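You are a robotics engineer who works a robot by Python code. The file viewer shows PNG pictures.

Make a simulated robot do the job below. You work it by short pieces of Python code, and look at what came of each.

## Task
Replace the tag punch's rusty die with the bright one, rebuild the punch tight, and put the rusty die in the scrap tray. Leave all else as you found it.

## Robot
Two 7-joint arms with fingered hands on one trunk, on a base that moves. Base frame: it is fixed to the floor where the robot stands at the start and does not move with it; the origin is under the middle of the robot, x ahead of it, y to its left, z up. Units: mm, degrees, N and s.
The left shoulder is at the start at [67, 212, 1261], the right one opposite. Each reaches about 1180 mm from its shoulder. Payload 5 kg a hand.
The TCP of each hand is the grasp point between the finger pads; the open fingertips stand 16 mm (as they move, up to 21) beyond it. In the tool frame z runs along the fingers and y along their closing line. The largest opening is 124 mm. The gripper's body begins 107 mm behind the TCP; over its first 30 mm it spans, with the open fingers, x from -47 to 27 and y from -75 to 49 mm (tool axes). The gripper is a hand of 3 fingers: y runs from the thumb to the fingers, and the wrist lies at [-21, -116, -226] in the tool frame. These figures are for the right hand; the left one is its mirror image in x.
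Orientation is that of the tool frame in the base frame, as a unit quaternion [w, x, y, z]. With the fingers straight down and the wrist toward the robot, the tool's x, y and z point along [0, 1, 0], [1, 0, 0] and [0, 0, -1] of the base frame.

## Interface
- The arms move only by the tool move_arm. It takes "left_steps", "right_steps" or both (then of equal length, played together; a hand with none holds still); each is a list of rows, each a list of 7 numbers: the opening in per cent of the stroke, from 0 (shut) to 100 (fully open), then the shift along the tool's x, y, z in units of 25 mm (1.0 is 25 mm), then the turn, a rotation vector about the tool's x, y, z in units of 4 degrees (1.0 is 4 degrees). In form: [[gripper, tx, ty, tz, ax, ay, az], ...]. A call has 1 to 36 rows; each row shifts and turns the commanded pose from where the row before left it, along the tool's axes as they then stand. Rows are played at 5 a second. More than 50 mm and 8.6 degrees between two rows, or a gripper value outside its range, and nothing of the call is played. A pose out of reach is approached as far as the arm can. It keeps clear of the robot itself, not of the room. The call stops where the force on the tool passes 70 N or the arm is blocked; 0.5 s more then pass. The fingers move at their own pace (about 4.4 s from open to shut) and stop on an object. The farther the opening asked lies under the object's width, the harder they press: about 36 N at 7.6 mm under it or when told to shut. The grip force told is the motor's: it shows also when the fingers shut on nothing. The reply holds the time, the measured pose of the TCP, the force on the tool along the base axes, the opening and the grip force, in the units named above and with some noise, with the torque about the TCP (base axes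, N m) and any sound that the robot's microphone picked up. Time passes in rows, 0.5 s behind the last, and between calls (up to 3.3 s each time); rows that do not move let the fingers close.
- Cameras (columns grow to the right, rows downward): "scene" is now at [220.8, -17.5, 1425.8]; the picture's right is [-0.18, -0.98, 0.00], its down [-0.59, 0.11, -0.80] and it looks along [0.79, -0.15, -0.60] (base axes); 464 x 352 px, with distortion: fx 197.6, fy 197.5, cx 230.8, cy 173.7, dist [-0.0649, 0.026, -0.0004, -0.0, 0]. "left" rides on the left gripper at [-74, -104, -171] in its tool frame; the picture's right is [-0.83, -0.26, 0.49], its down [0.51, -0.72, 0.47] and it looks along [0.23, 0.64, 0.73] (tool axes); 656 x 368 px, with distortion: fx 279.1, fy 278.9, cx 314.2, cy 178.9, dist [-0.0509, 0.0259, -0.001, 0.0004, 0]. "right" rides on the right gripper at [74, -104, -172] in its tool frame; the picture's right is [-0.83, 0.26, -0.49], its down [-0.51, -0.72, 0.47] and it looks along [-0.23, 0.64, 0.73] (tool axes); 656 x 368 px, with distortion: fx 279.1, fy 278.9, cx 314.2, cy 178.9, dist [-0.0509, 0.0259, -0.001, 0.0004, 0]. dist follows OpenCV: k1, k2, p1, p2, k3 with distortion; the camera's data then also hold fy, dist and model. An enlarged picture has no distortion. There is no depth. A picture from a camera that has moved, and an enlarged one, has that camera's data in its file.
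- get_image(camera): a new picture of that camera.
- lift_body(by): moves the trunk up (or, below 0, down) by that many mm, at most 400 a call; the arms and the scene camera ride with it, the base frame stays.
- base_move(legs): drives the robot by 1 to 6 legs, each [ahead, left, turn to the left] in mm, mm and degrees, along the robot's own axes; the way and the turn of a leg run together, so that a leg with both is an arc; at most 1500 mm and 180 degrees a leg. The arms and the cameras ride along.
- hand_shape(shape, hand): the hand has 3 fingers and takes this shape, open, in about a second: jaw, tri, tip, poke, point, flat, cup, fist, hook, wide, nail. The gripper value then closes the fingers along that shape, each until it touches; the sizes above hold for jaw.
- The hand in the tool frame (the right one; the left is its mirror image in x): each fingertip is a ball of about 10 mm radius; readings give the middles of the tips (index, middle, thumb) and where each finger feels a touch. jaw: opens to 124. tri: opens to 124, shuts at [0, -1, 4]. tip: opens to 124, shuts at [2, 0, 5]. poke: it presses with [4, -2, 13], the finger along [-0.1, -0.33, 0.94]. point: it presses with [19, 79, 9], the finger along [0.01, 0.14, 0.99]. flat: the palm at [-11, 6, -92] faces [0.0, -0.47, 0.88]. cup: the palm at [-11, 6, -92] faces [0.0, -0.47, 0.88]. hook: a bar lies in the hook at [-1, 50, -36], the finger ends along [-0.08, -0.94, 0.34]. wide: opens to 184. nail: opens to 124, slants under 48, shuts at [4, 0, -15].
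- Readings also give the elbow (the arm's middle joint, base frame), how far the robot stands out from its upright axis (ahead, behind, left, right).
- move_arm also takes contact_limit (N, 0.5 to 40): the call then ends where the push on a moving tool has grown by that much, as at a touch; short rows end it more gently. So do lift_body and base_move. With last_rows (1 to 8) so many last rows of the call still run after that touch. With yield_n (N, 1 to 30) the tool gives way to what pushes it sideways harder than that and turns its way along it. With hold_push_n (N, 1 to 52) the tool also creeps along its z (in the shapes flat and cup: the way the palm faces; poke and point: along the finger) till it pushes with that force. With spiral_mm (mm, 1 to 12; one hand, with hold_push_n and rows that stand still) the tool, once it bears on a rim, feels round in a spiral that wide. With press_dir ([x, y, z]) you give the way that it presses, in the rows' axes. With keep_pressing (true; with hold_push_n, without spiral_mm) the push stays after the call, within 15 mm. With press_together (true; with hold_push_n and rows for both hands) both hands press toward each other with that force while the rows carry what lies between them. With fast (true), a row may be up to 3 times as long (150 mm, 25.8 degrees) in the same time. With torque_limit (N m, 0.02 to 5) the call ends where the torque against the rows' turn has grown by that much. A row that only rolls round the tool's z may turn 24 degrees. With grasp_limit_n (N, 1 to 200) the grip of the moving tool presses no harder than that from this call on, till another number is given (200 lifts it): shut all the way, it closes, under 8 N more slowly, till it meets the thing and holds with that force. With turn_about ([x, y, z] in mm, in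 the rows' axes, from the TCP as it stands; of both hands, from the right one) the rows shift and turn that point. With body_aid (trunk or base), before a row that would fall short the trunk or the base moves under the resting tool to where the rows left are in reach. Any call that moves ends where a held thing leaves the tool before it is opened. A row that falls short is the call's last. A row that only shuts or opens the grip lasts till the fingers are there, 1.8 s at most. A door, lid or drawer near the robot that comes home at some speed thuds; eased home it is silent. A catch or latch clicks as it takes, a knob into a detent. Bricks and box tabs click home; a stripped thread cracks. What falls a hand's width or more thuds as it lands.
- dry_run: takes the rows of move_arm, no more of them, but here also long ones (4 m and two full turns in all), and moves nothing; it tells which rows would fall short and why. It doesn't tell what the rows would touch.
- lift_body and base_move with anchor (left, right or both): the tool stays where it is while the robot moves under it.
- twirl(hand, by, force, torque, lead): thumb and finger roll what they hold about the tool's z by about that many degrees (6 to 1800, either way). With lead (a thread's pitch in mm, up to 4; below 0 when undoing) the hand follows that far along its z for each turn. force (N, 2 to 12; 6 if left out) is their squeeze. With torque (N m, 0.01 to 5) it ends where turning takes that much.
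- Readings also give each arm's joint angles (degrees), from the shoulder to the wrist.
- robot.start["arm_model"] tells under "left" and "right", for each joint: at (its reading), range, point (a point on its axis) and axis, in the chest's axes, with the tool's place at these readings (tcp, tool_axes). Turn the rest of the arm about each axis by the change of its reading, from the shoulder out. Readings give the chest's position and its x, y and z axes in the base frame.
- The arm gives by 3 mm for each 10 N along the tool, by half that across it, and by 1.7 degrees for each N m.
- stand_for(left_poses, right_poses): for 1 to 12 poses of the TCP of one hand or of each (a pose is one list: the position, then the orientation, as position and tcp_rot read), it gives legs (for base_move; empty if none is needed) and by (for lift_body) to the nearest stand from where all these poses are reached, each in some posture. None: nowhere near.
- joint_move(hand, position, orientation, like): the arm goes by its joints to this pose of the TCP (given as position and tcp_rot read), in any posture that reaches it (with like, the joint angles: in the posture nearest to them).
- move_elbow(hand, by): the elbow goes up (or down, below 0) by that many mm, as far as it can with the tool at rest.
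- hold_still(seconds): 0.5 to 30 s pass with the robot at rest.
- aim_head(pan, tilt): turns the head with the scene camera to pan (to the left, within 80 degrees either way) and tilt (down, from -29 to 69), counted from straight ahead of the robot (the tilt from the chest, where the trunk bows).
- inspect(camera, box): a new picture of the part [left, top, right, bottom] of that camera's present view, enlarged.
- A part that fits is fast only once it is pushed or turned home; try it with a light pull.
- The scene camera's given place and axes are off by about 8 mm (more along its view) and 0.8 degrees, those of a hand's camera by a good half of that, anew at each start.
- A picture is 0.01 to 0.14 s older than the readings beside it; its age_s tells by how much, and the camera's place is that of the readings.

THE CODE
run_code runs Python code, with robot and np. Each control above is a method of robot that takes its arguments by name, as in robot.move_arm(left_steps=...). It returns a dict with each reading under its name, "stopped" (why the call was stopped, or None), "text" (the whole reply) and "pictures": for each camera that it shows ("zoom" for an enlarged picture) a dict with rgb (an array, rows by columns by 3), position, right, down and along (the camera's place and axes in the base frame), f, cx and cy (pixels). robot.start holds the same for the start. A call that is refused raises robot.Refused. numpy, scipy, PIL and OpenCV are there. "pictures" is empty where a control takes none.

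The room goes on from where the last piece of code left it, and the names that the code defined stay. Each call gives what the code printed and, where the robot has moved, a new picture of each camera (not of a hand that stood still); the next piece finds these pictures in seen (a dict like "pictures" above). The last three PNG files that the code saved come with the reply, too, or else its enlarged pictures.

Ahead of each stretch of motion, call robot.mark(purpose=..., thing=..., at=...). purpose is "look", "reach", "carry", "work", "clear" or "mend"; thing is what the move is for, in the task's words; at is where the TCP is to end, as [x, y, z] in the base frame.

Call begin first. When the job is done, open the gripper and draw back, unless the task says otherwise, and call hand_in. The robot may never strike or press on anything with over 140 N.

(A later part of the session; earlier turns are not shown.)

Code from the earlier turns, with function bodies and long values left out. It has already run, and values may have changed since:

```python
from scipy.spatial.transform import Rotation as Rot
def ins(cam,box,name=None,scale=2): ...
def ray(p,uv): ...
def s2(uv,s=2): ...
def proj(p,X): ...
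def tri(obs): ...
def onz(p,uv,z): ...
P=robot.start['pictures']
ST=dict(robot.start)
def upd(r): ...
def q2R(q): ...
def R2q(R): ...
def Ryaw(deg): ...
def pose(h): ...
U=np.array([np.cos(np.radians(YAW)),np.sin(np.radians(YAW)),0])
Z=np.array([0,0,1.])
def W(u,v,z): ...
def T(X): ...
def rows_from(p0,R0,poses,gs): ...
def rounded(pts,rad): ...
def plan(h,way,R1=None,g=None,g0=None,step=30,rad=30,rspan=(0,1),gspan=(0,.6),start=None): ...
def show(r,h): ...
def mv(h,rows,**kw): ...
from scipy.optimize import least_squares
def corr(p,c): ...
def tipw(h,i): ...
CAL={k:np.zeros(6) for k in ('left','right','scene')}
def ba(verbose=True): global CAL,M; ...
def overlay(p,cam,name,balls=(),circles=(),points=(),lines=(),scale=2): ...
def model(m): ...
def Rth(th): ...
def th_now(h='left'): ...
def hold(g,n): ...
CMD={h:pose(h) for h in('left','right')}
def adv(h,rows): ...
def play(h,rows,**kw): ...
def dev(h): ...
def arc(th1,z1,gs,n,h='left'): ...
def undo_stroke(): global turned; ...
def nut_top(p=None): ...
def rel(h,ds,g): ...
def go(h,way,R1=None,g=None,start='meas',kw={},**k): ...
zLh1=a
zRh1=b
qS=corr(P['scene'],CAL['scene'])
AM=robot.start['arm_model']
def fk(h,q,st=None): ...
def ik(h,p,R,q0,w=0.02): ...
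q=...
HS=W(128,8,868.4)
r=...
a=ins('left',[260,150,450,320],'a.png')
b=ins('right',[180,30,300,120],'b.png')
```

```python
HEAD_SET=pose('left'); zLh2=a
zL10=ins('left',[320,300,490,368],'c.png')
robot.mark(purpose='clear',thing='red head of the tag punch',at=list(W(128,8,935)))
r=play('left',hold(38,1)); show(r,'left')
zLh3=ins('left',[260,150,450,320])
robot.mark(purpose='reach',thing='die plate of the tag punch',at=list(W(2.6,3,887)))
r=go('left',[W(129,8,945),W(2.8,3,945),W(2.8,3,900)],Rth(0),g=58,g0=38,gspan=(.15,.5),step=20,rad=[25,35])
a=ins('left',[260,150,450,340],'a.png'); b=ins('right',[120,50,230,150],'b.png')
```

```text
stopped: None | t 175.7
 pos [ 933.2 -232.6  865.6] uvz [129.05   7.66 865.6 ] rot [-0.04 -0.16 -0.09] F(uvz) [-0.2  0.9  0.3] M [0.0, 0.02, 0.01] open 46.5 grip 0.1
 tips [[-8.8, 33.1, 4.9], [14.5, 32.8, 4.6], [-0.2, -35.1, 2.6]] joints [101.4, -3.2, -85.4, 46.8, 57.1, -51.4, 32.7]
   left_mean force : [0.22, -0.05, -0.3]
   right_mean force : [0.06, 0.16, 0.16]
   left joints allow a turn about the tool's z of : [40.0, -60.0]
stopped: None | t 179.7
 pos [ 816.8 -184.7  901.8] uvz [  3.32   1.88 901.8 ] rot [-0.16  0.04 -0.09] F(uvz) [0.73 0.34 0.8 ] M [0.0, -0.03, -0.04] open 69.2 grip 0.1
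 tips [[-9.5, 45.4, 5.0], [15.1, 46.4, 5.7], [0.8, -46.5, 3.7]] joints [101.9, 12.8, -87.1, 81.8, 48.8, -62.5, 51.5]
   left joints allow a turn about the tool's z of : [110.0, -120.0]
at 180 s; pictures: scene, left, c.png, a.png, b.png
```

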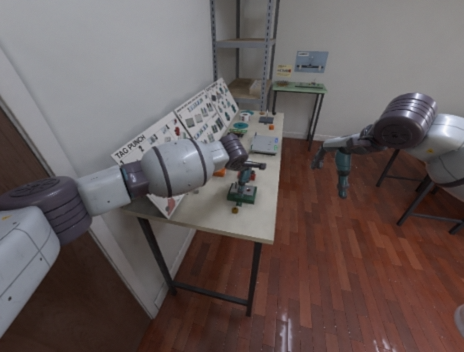

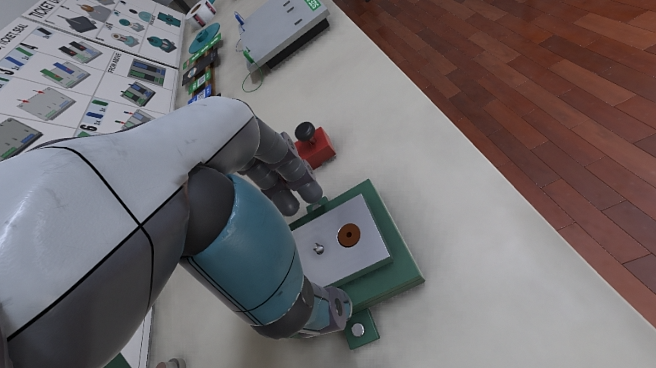

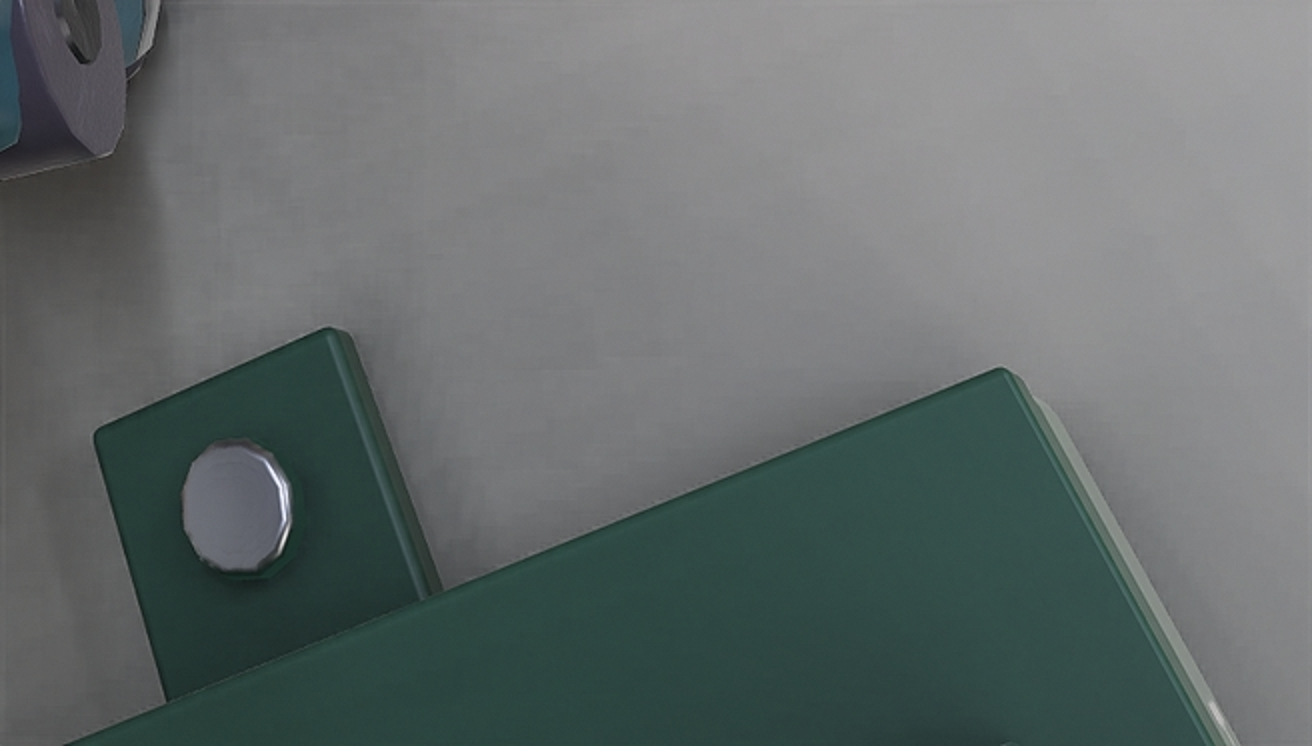

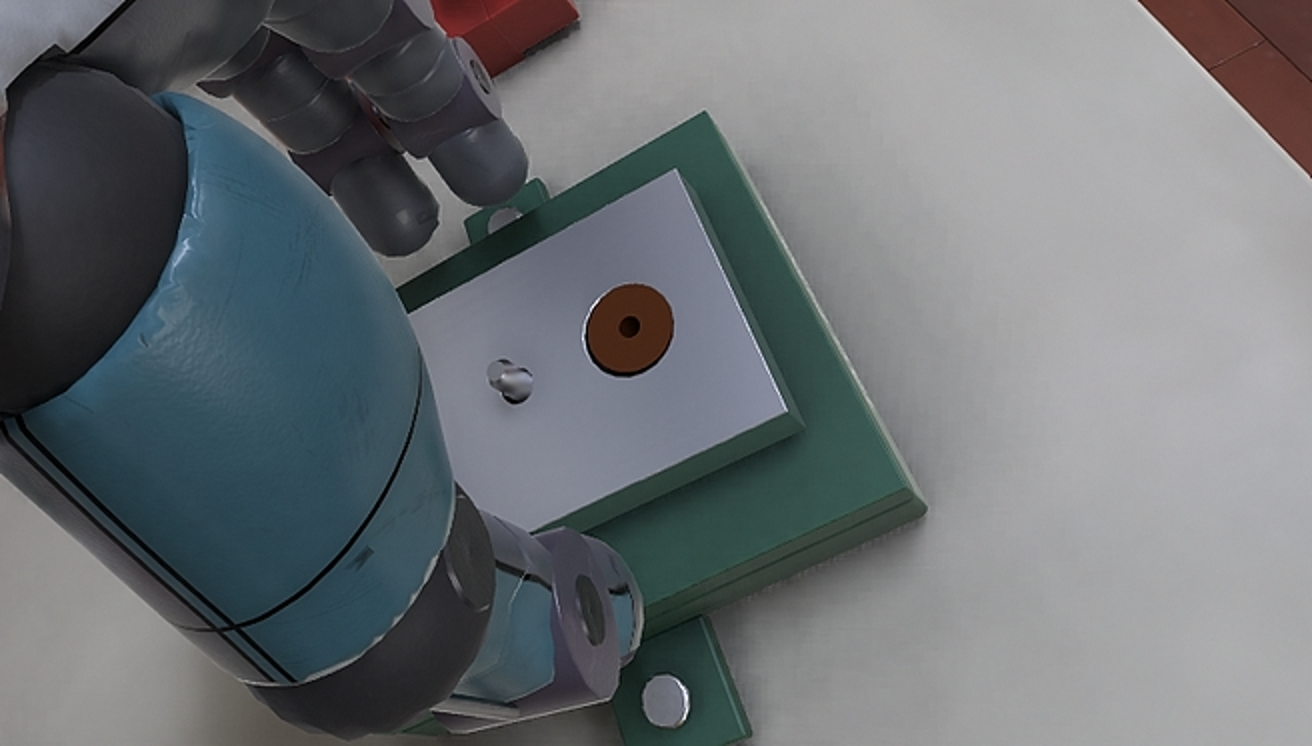

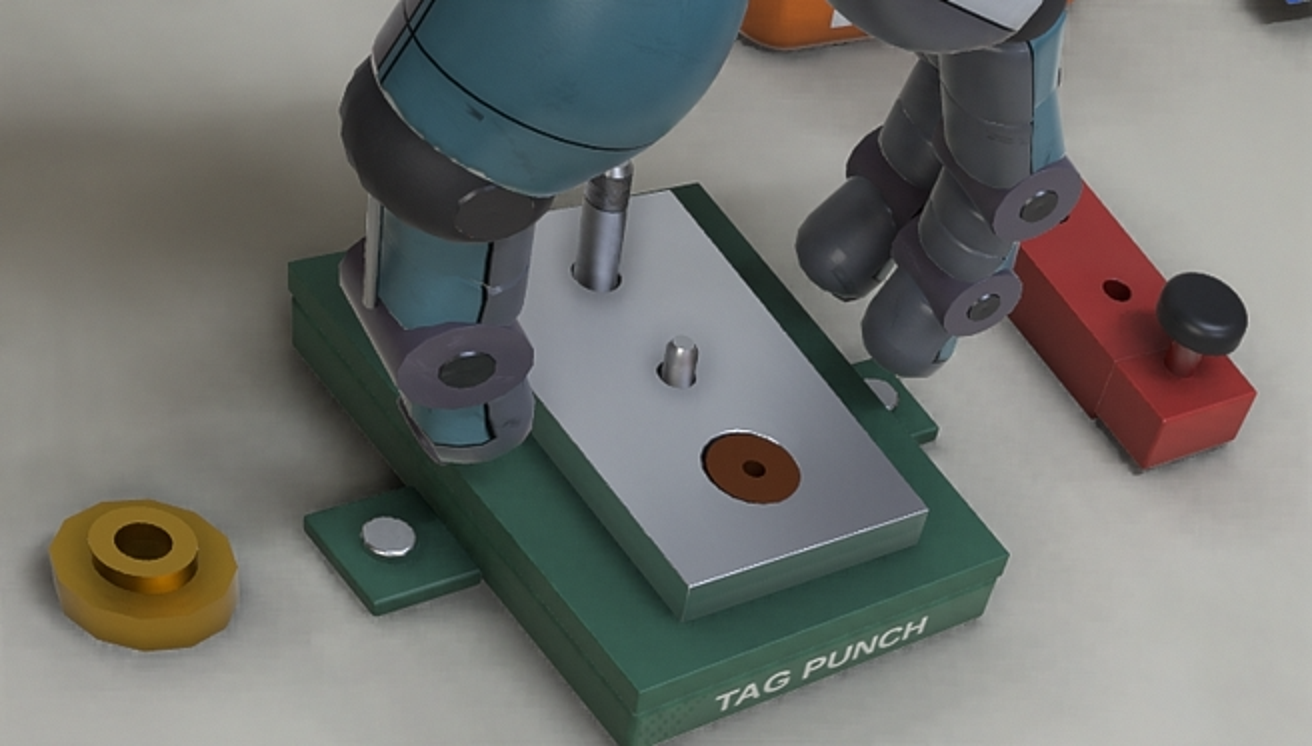

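```python
zL11=a; zR11=b
def Lz(p,uv,z,cam='left'): return T(onz(corr(p,CAL[cam]),s2(uv),z))
print('b_fr from set-down view',Lz(zL10,(1003,367),M['zb']),' now',Lz(zL11,(705,111),M['zb']),Lz(zL11,(910,487),M['zb']))
print('plate',Lz(zL11,(676,168),M['zp']),Lz(zL11,(788,410),M['zp']),'die',Lz(zL11,(629,327),M['zp']))
print('b_fr tri',T(tri([(corr(zL10,CAL['left']),s2((1003,367))),(corr(zL11,CAL['left']),s2((705,111)))])[0]))
print('elbow',T(ST['left_elbow']))
r=play('left',rel('left',[-Z*3-U*.4,-Z*4,-Z*3]+[-Z*1]*9,55),contact_limit=2.5); show(r,'left')
a=ins('left',[260,150,450,340],'a.png'); b=ins('right',[120,50,230,150],'b.png')
```

```text
b_fr from set-down view [ 46.68 -50.77 872.22]  now [ 46.43 -52.67 872.22] [-43.12 -53.33 872.22]
plate [ 28.82 -42.9  884.41] [-26.62 -41.99 884.41] die [  1.81 -20.9  884.41]
b_fr tri [ 46.73 -51.69 871.83]
elbow [-453.39  305.73 1152.3 ]
stopped: stopped in row 8 (left hand): the force on the tool changed by as much as was asked; the commanded pose now lies on the row's line, as far along as the tool got | t 181.8
 pos [ 815.6 -184.9  889.9] uvz [  2.31   1.19 889.9 ] rot [-0.35 -0.09  0.07] F(uvz) [-0.47 -0.88  1.9 ] M [-0.01, -0.04, -0.05] open 68.2 grip 0.0
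 tips [[-8.8, 44.4, 5.2], [15.3, 43.4, 4.5], [0.0, -45.3, 2.7]] joints [101.0, 12.8, -87.2, 81.6, 47.7, -61.9, 51.7]
   left_touch : [None, [11.5, 42.2, 16.1], None]
   left joints allow a turn about the tool's z of : [110.0, -120.0]
   stopped in row 8 (left hand) : the force on the tool changed by as much as was asked; the commanded pose now lies on the row's line, as far along as the tool got
at 182 s; pictures: scene, left, a.png, b.png
```

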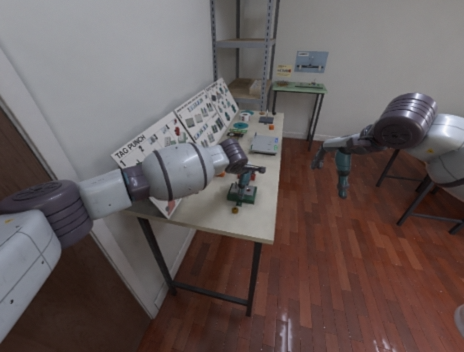

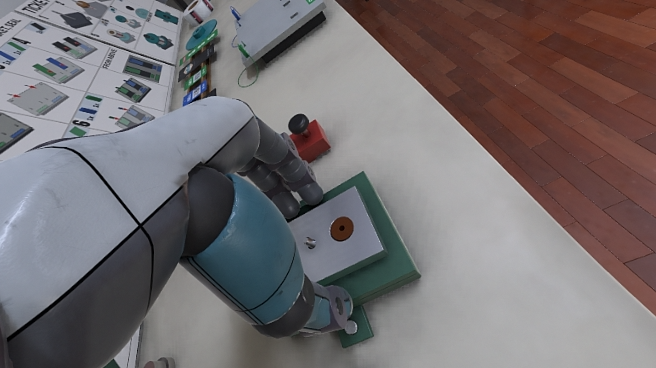

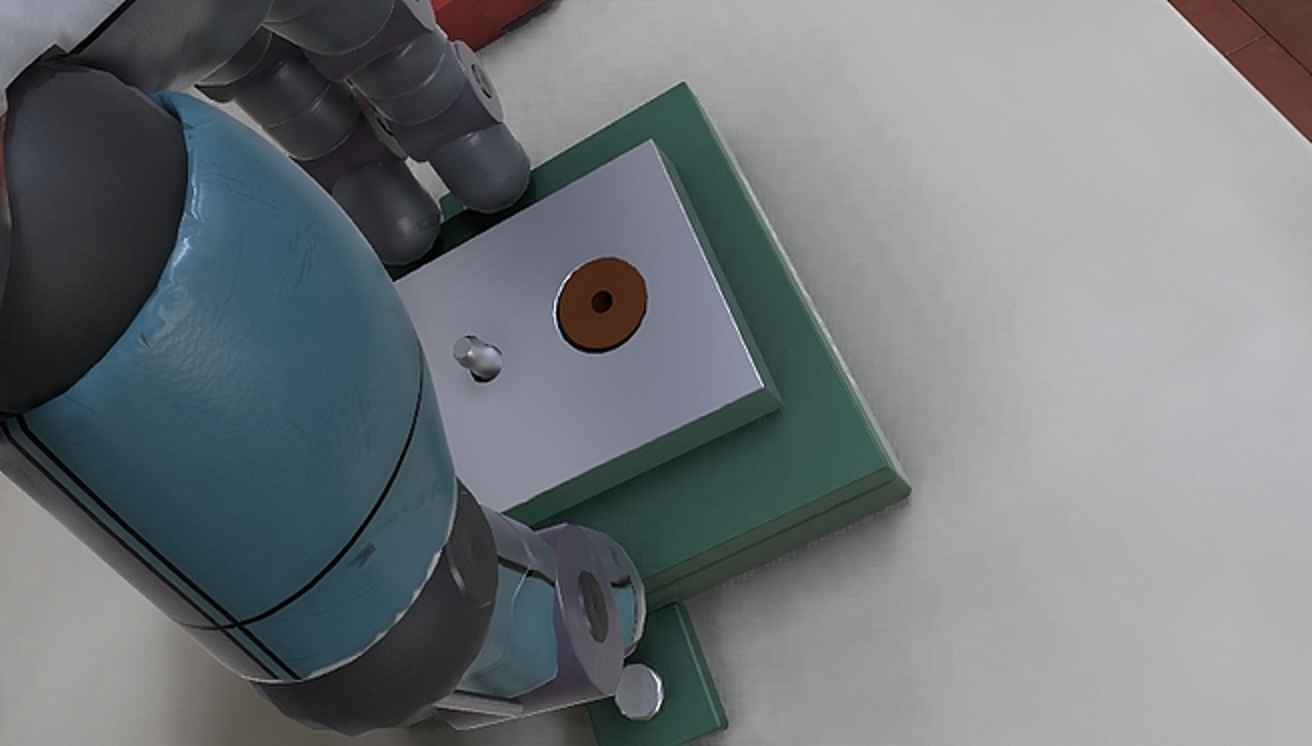

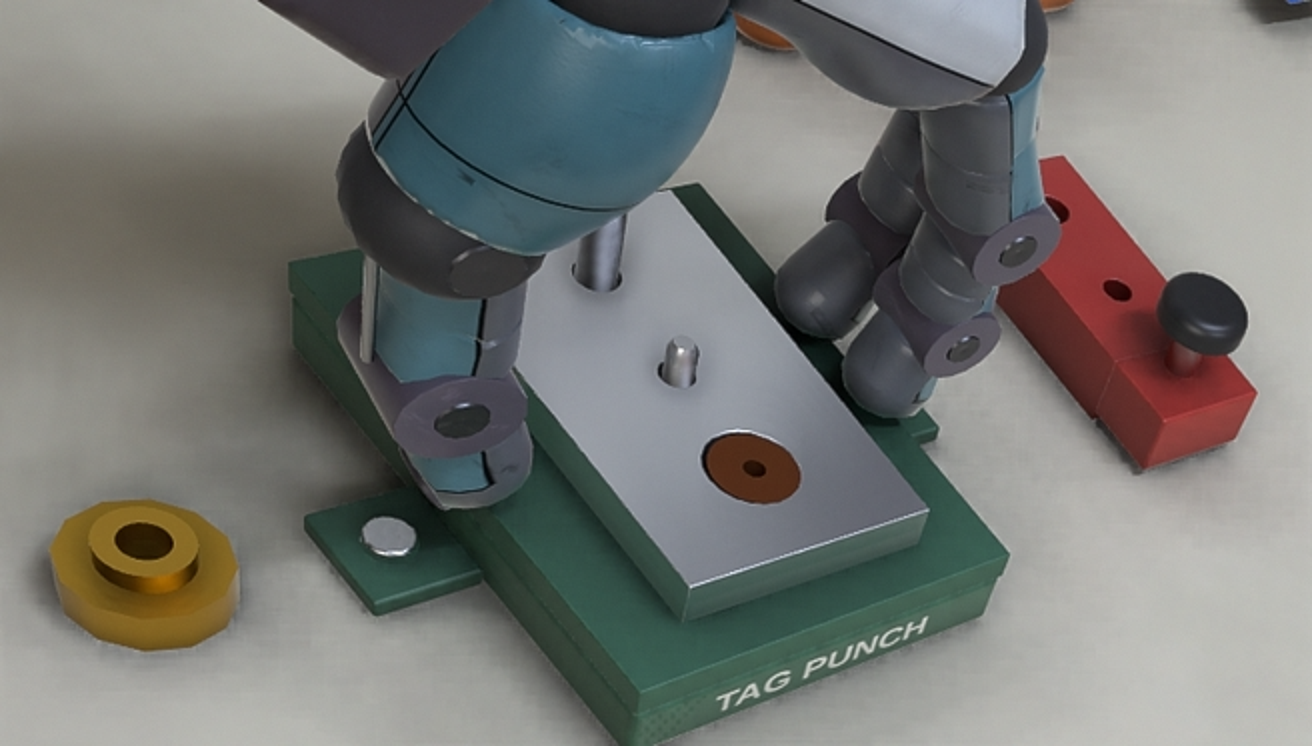

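```python
RT=Rth(0)*Rot.from_rotvec([np.radians(-1.7),0,0])
CMD['left']=pose('left')
rows=rows_from(*CMD['left'],[(W(2.0,3.0,890.0),RT),(W(1.9,4.5,889.3),RT),(W(1.9,4.5,887.8),RT)],[53,52,52])
r=play('left',rows); show(r,'left')
r=play('left',hold(0,4),grasp_limit_n=16); show(r,'left')
a=ins('left',[260,150,450,340],'a.png'); b=ins('right',[120,50,230,150],'b.png')
```

```text
stopped: None | t 182.9
 pos [ 817.4 -181.8  888.3] uvz [  2.64   4.76 888.3 ] rot [-1.42  0.32 -0.09] F(uvz) [-1.2   0.21  1.9 ] M [-0.04, -0.03, -0.06] open 63.6 grip 0.0
 tips [[-8.8, 41.2, 4.8], [15.8, 41.8, 4.9], [0.0, -43.5, 2.9]] joints [100.7, 13.4, -87.3, 82.4, 46.3, -61.3, 52.3]
   left_touch : [[-14.0, 45.0, 15.5], [9.4, 40.2, 16.2], None]
   left joints allow a turn about the tool's z of : [110.0, -130.0]
stopped: None | t 184.5
 pos [ 817.2 -181.8  888.5] uvz [  2.45   4.68 888.5 ] rot [-1.56  0.1  -0.35] F(uvz) [1.15 1.09 2.7 ] M [-0.04, 0.07, 0.09] open 53.7 grip 16.3
 tips [[-8.5, 36.3, 5.1], [16.3, 37.5, 4.6], [-0.7, -39.7, 3.4]] joints [100.6, 13.5, -87.2, 82.6, 46.1, -61.4, 52.7]
   left_mean force : [0.41, -0.07, 2.91]
   left_touch : [[-10.3, 32.1, 7.7], [16.6, 28.8, 4.1], [6.8, -43.2, 15.4]]
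   right_mean force : [0.09, -0.08, -0.15]
   left joints allow a turn about the tool's z of : [110.0, -130.0]
at 185 s; pictures: scene, left, a.png, b.png
```

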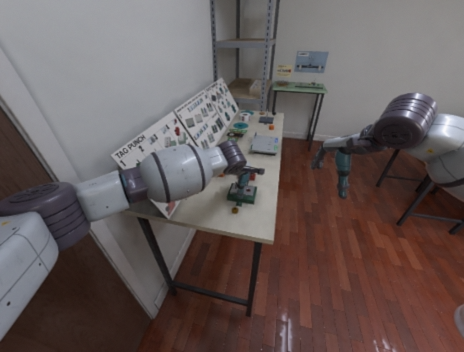

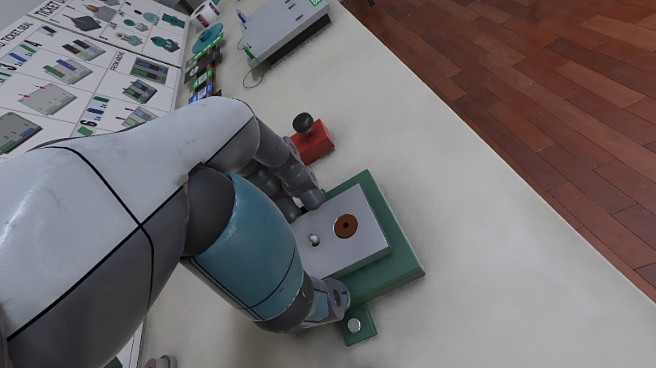

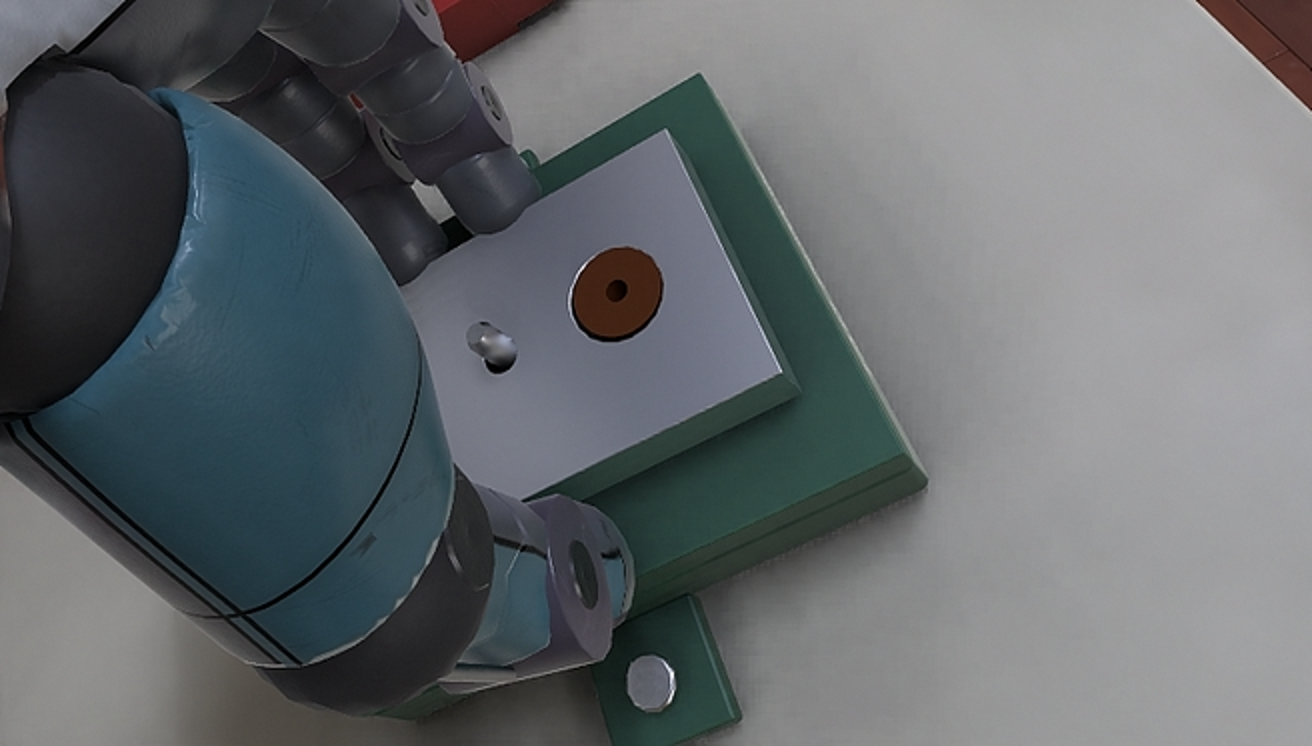

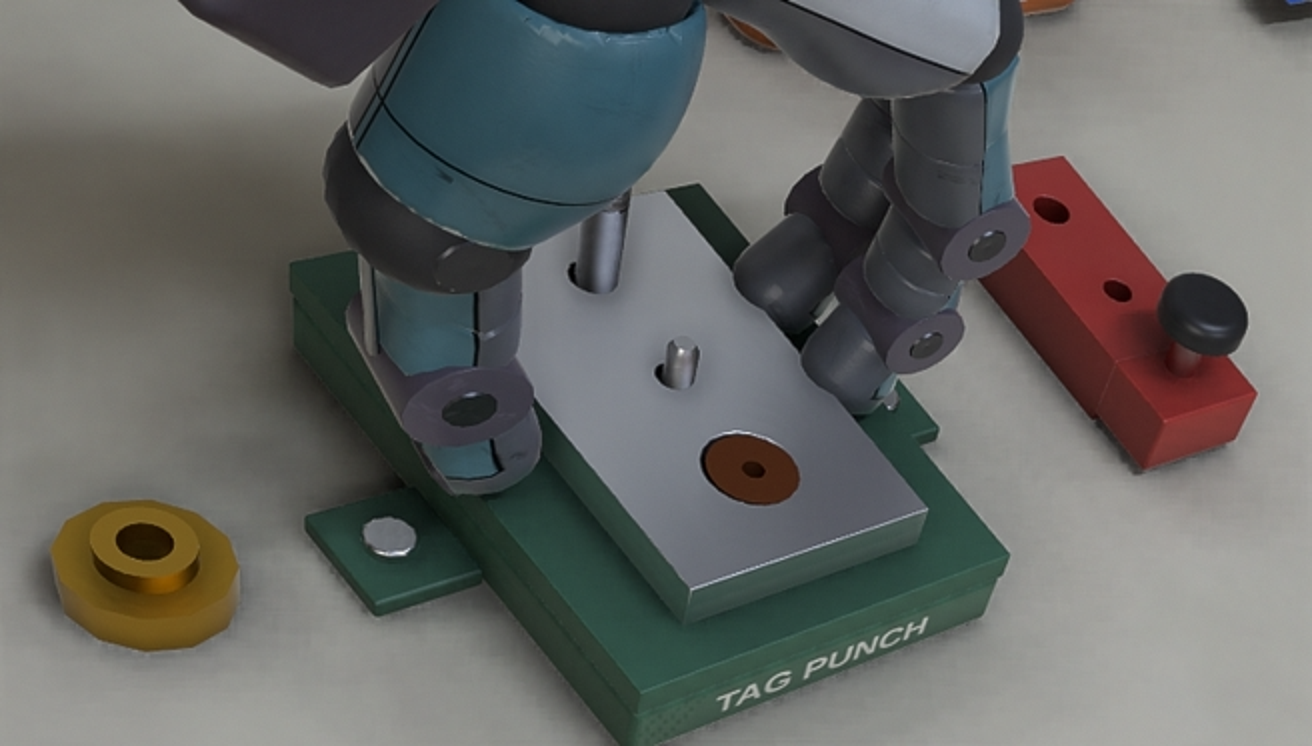

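```python
zLp0=a; PLATE_GRIP=pose('left')
robot.mark(purpose='carry',thing='die plate of the tag punch',at=list(W(20,120,865)))
r=play('left',rel('left',[Z*.7,Z*.7,Z*.5,Z*.7,Z*1.5,Z*2,Z*2.5],0),contact_limit=14); show(r,'left')
a=ins('left',[260,150,450,340],'a.png'); b=ins('right',[120,50,230,150],'b.png'); c=ins('scene',[210,170,270,215],'c.png')
```

```text
stopped: stopped in row 7 (left hand): the held thing left the tool; the commanded pose is now the measured one | t 186.9
 pos [ 817.9 -181.9  898.8] uvz [  3.13   4.88 898.8 ] rot [-1.52  0.25  0.07] F(uvz) [ 1.52 -0.18  1.  ] M [0.05, 0.03, -0.02] open 40.4 grip 15.4
 tips [[-8.1, 26.7, 4.0], [15.6, 30.8, 3.6], [0.4, -26.2, 2.9]] joints [101.2, 13.4, -86.7, 82.7, 46.7, -62.0, 52.0]
   left_touch : [[-12.5, 28.7, 14.8], [22.3, 27.9, 15.3], [5.4, -28.6, 14.5]]
   left joints allow a turn about the tool's z of : [110.0, -130.0]
   stopped in row 7 (left hand) : the held thing left the tool; the commanded pose is now the measured one
at 187 s; pictures: scene, left, a.png, b.png, c.png
```

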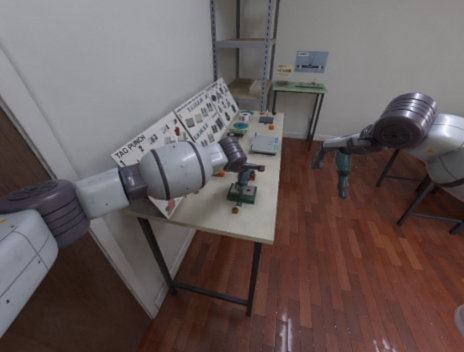

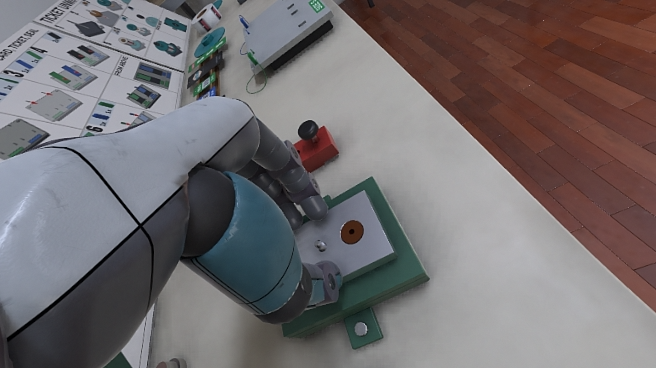

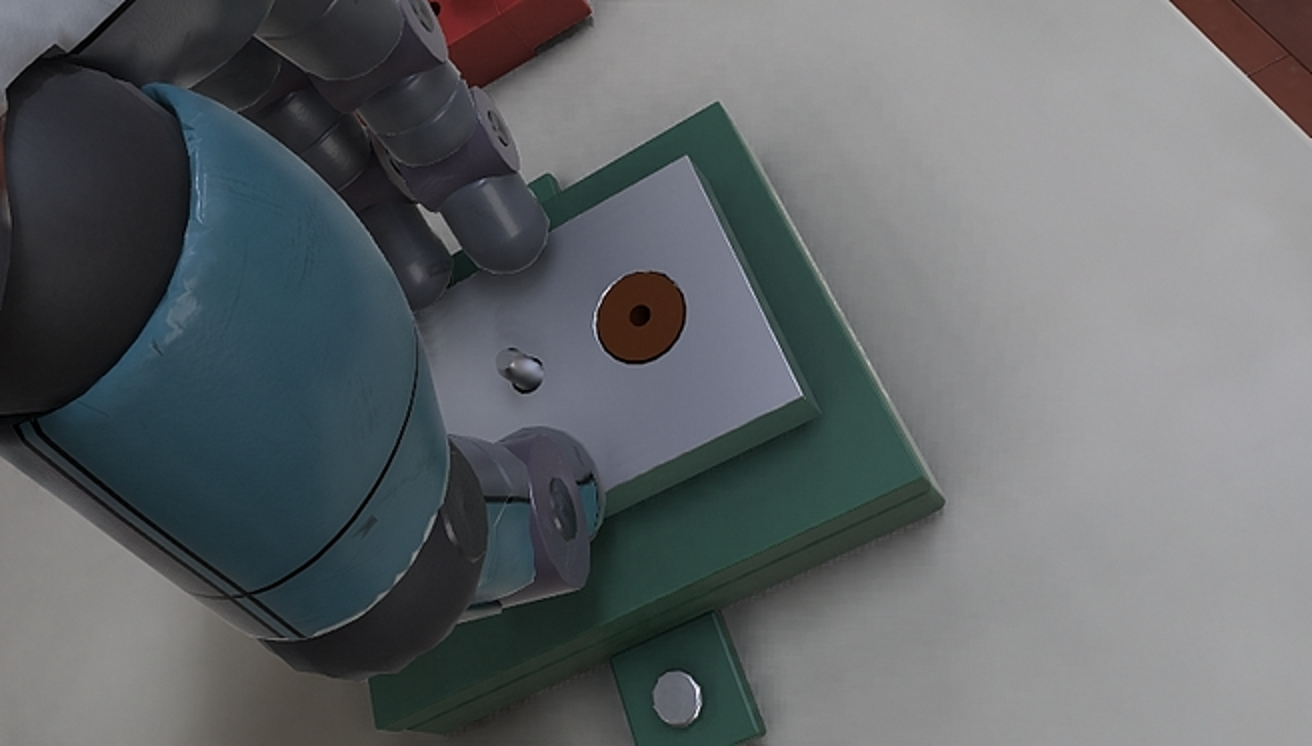

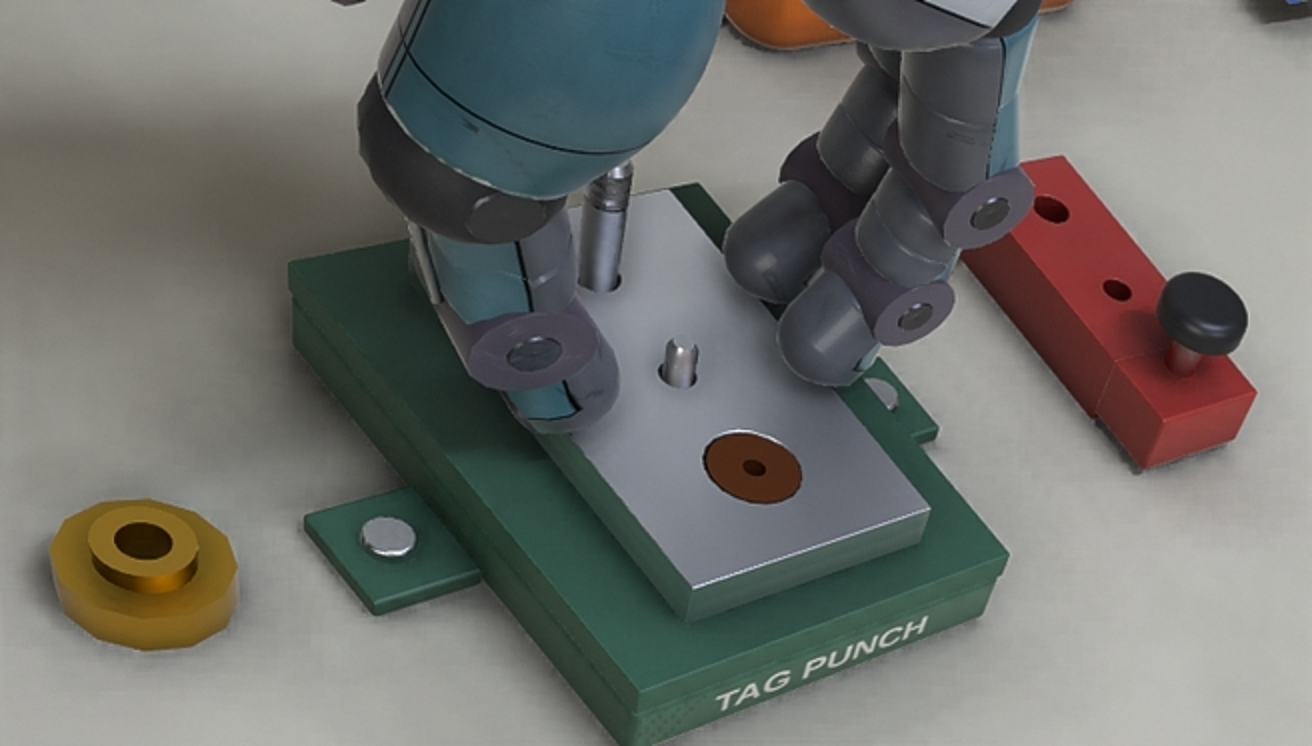

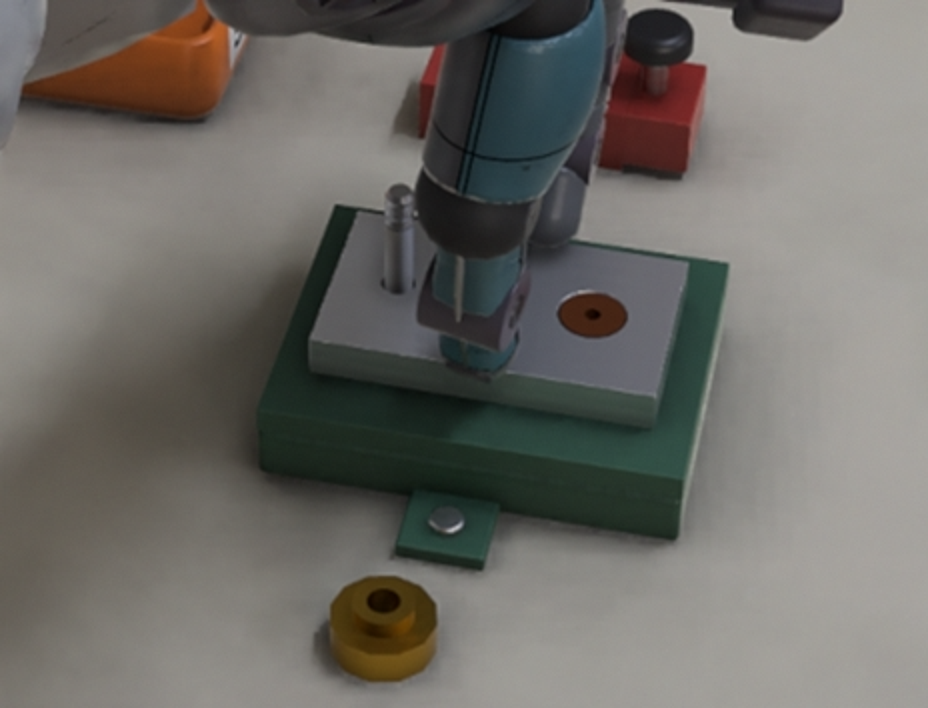

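```python
zL12=a
print('plate',Lz(zL12,(686,154),M['zp']),Lz(zL12,(804,396),M['zp']),'base',Lz(zL12,(717,101),M['zb']),Lz(zL12,(926,476),M['zb']))
RP=Rth(90)*Rot.from_rotvec([np.radians(-0.8),0,0])
robot.mark(purpose='mend',thing='die plate of the tag punch',at=list(W(1.5,4,887)))
CMD['left']=pose('left')
rows=hold(60,1)+plan('left',[W(1.5,4,903)],RP,g=81,start=CMD['left'])
print(robot.dry_run(left_steps=rows)['text'])
r=play('left',rows); show(r,'left'); print('elbow',T(ST['left_elbow']))
a=ins('left',[240,140,450,345],'a.png'); b=ins('right',[120,50,230,150],'b.png'); c=ins('scene',[210,165,270,210],'c.png')
```

```text
plate [ 30.48 -42.93 884.41] [-25.89 -42.67 884.41] base [ 47.51 -52.77 872.22] [-42.36 -53.48 872.22]
every row is in reach
left fingertips at the last pose, as now bent (base frame): [[797.0, -203.0, 899.0], [818.0, -216.0, 899.0], [827.0, -157.0, 899.0]]
stopped: None | t 192.7
 pos [ 816.4 -180.4  903.4] uvz [  1.14   5.61 903.4 ] rot [-0.61 -0.69 90.07] F(uvz) [-0.2  0.9 -0.6] M [0.02, -0.04, -0.01] open 100.4 grip 0.0
 tips [[-7.5, 59.9, 5.5], [15.8, 60.5, 4.8], [-1.0, -60.7, 3.0]] joints [100.4, 0.9, -75.0, 44.2, 105.9, -79.4, -77.3]
   left joints allow a turn about the tool's z of : [20.0, -210.0]
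elbow [-411.39  213.55 1145.2 ]
at 193 s; pictures: scene, left, a.png, b.png, c.png
```

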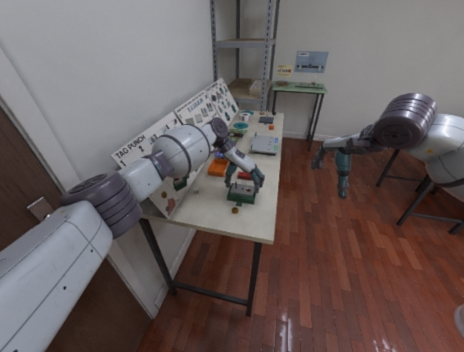

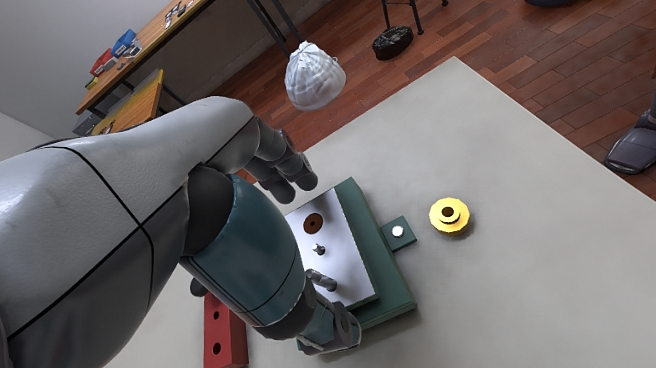

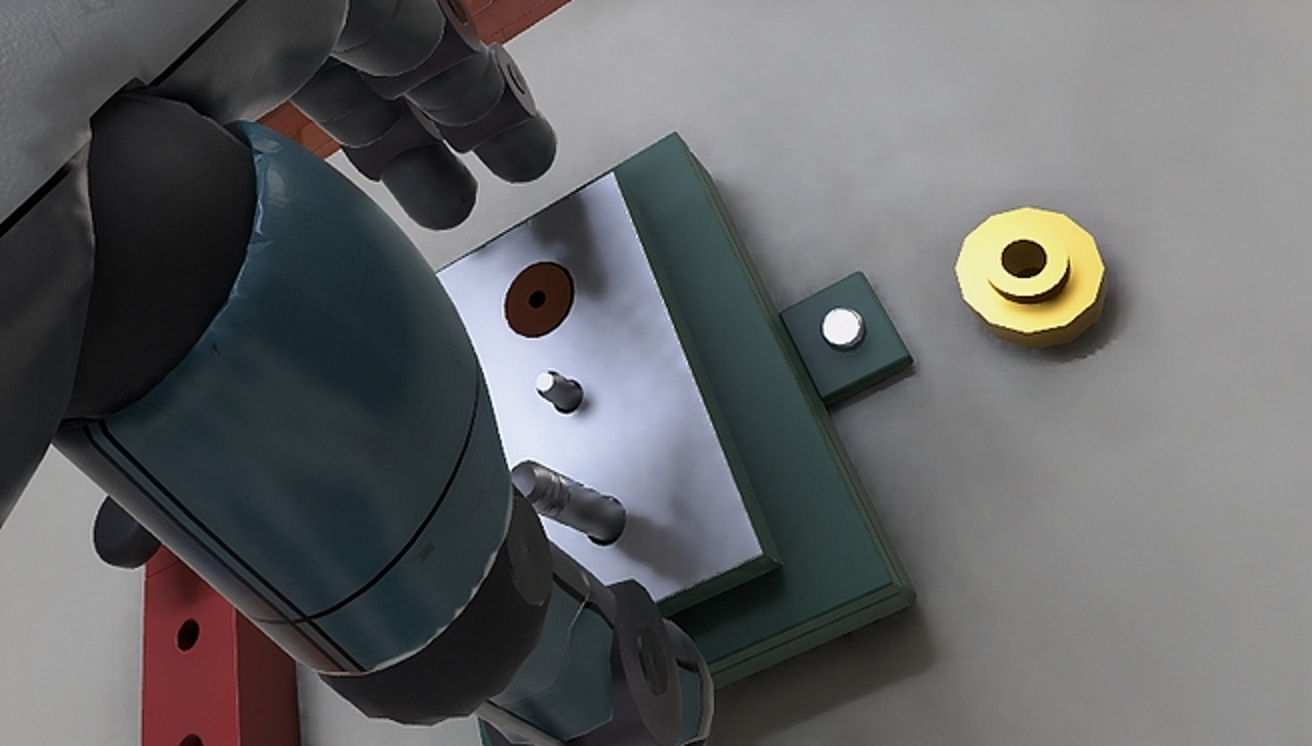

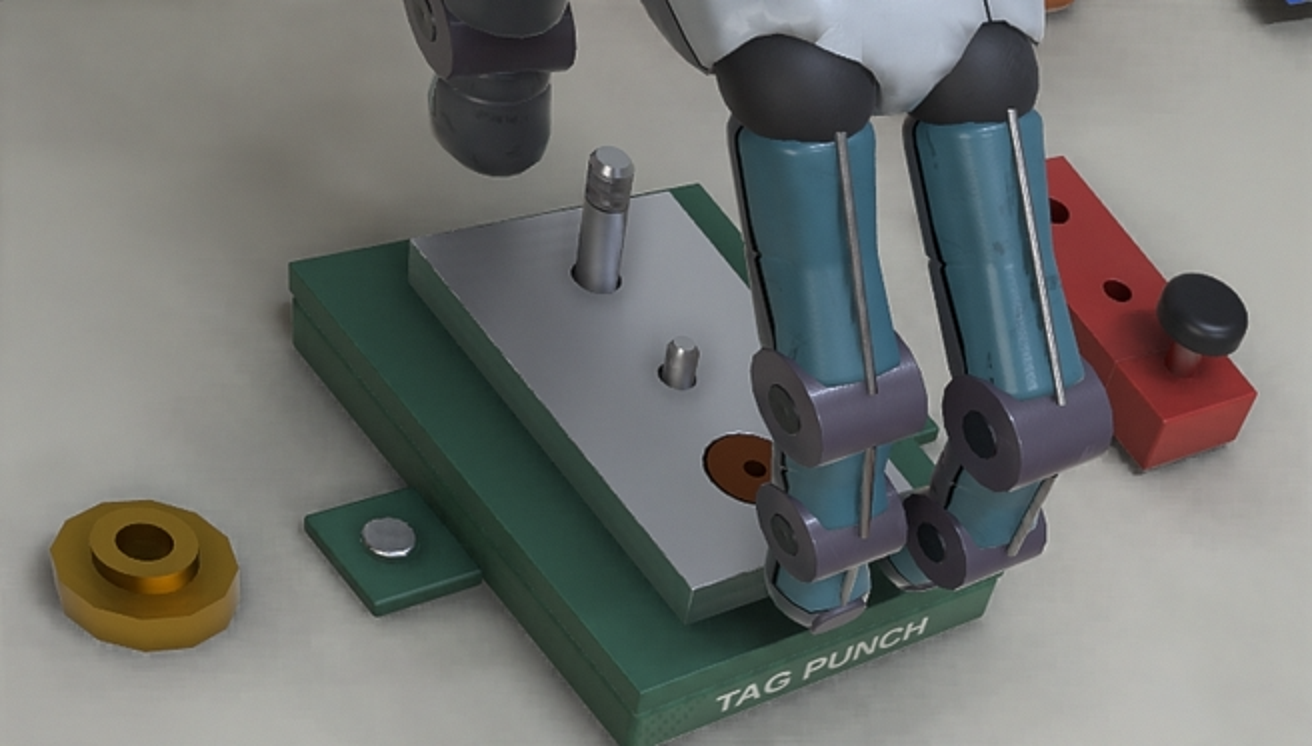

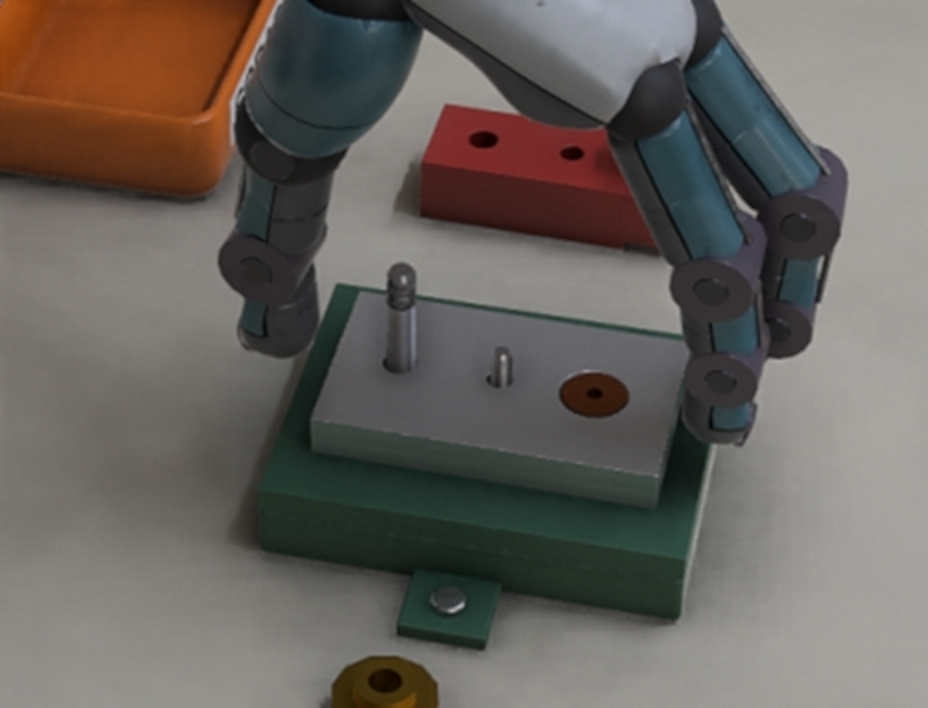

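```python
zL13=a
ZB=872.8;ZP=884.9
pa,pb=Lz(zL13,(613,171),ZP),Lz(zL13,(762,554),ZP)
print('plate',pa,pb,'base',Lz(zL13,(675,132),ZB),Lz(zL13,(894,581),ZB),'die',Lz(zL13,(537,299),ZP))
print('nut',T(tri([(corr(zL13,CAL['left']),s2((1024,258))),(corr(b,CAL['right']),s2((143,540)))])[0]))
vc=(pa[1]+pb[1])/2; uc=(pa[0]+pb[0])/2+27.8; print(uc,vc)
CMD['left']=pose('left')
t=lambda z:(W(uc-1.5,vc+0.2,z),RP)
rows=rows_from(*CMD['left'],[t(z) for z in (901,897,893.5,891,890,889,888,887,886,885,884)],[81]*11)
r=play('left',rows,contact_limit=3); show(r,'left')
a=ins('left',[240,140,450,345],'a.png'); b=ins('right',[120,50,230,150],'b.png'); c=ins('scene',[210,165,270,210],'c.png')
```

```text
plate [-24.7 -40.7 884.9] [-23.46  52.66 884.9 ] base [-40.56 -50.96 872.8 ] [-41.14  62.69 872.8 ] die [  3.9  -19.29 884.9 ]
nut [-93.43  15.71 861.99]
3.721200659138134 5.983096390663405
stopped: stopped in row 11 (left hand): the force on the tool changed by as much as was asked; the commanded pose now lies on the row's line, as far along as the tool got | t 195.5
 pos [ 817.4 -181.   887.5] uvz [  2.3    5.48 887.5 ] rot [-0.61 -0.69 89.96] F(uvz) [0.36 0.17 1.  ] M [0.02, 0.04, 0.0] open 100.4 grip 0.0
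 tips [[-7.5, 59.9, 5.5], [15.1, 58.7, 4.7], [0.1, -61.6, 3.1]] joints [99.5, 0.2, -74.8, 42.6, 105.2, -79.1, -78.6]
   left_touch : [[-7.2, 57.7, 13.6], [15.3, 58.2, 14.0], [-0.2, -57.1, 12.3]]
   left joints allow a turn about the tool's z of : [20.0, -210.0]
   stopped in row 11 (left hand) : the force on the tool changed by as much as was asked; the commanded pose now lies on the row's line, as far along as the tool got
at 196 s; pictures: scene, left, a.png, b.png, c.png
```

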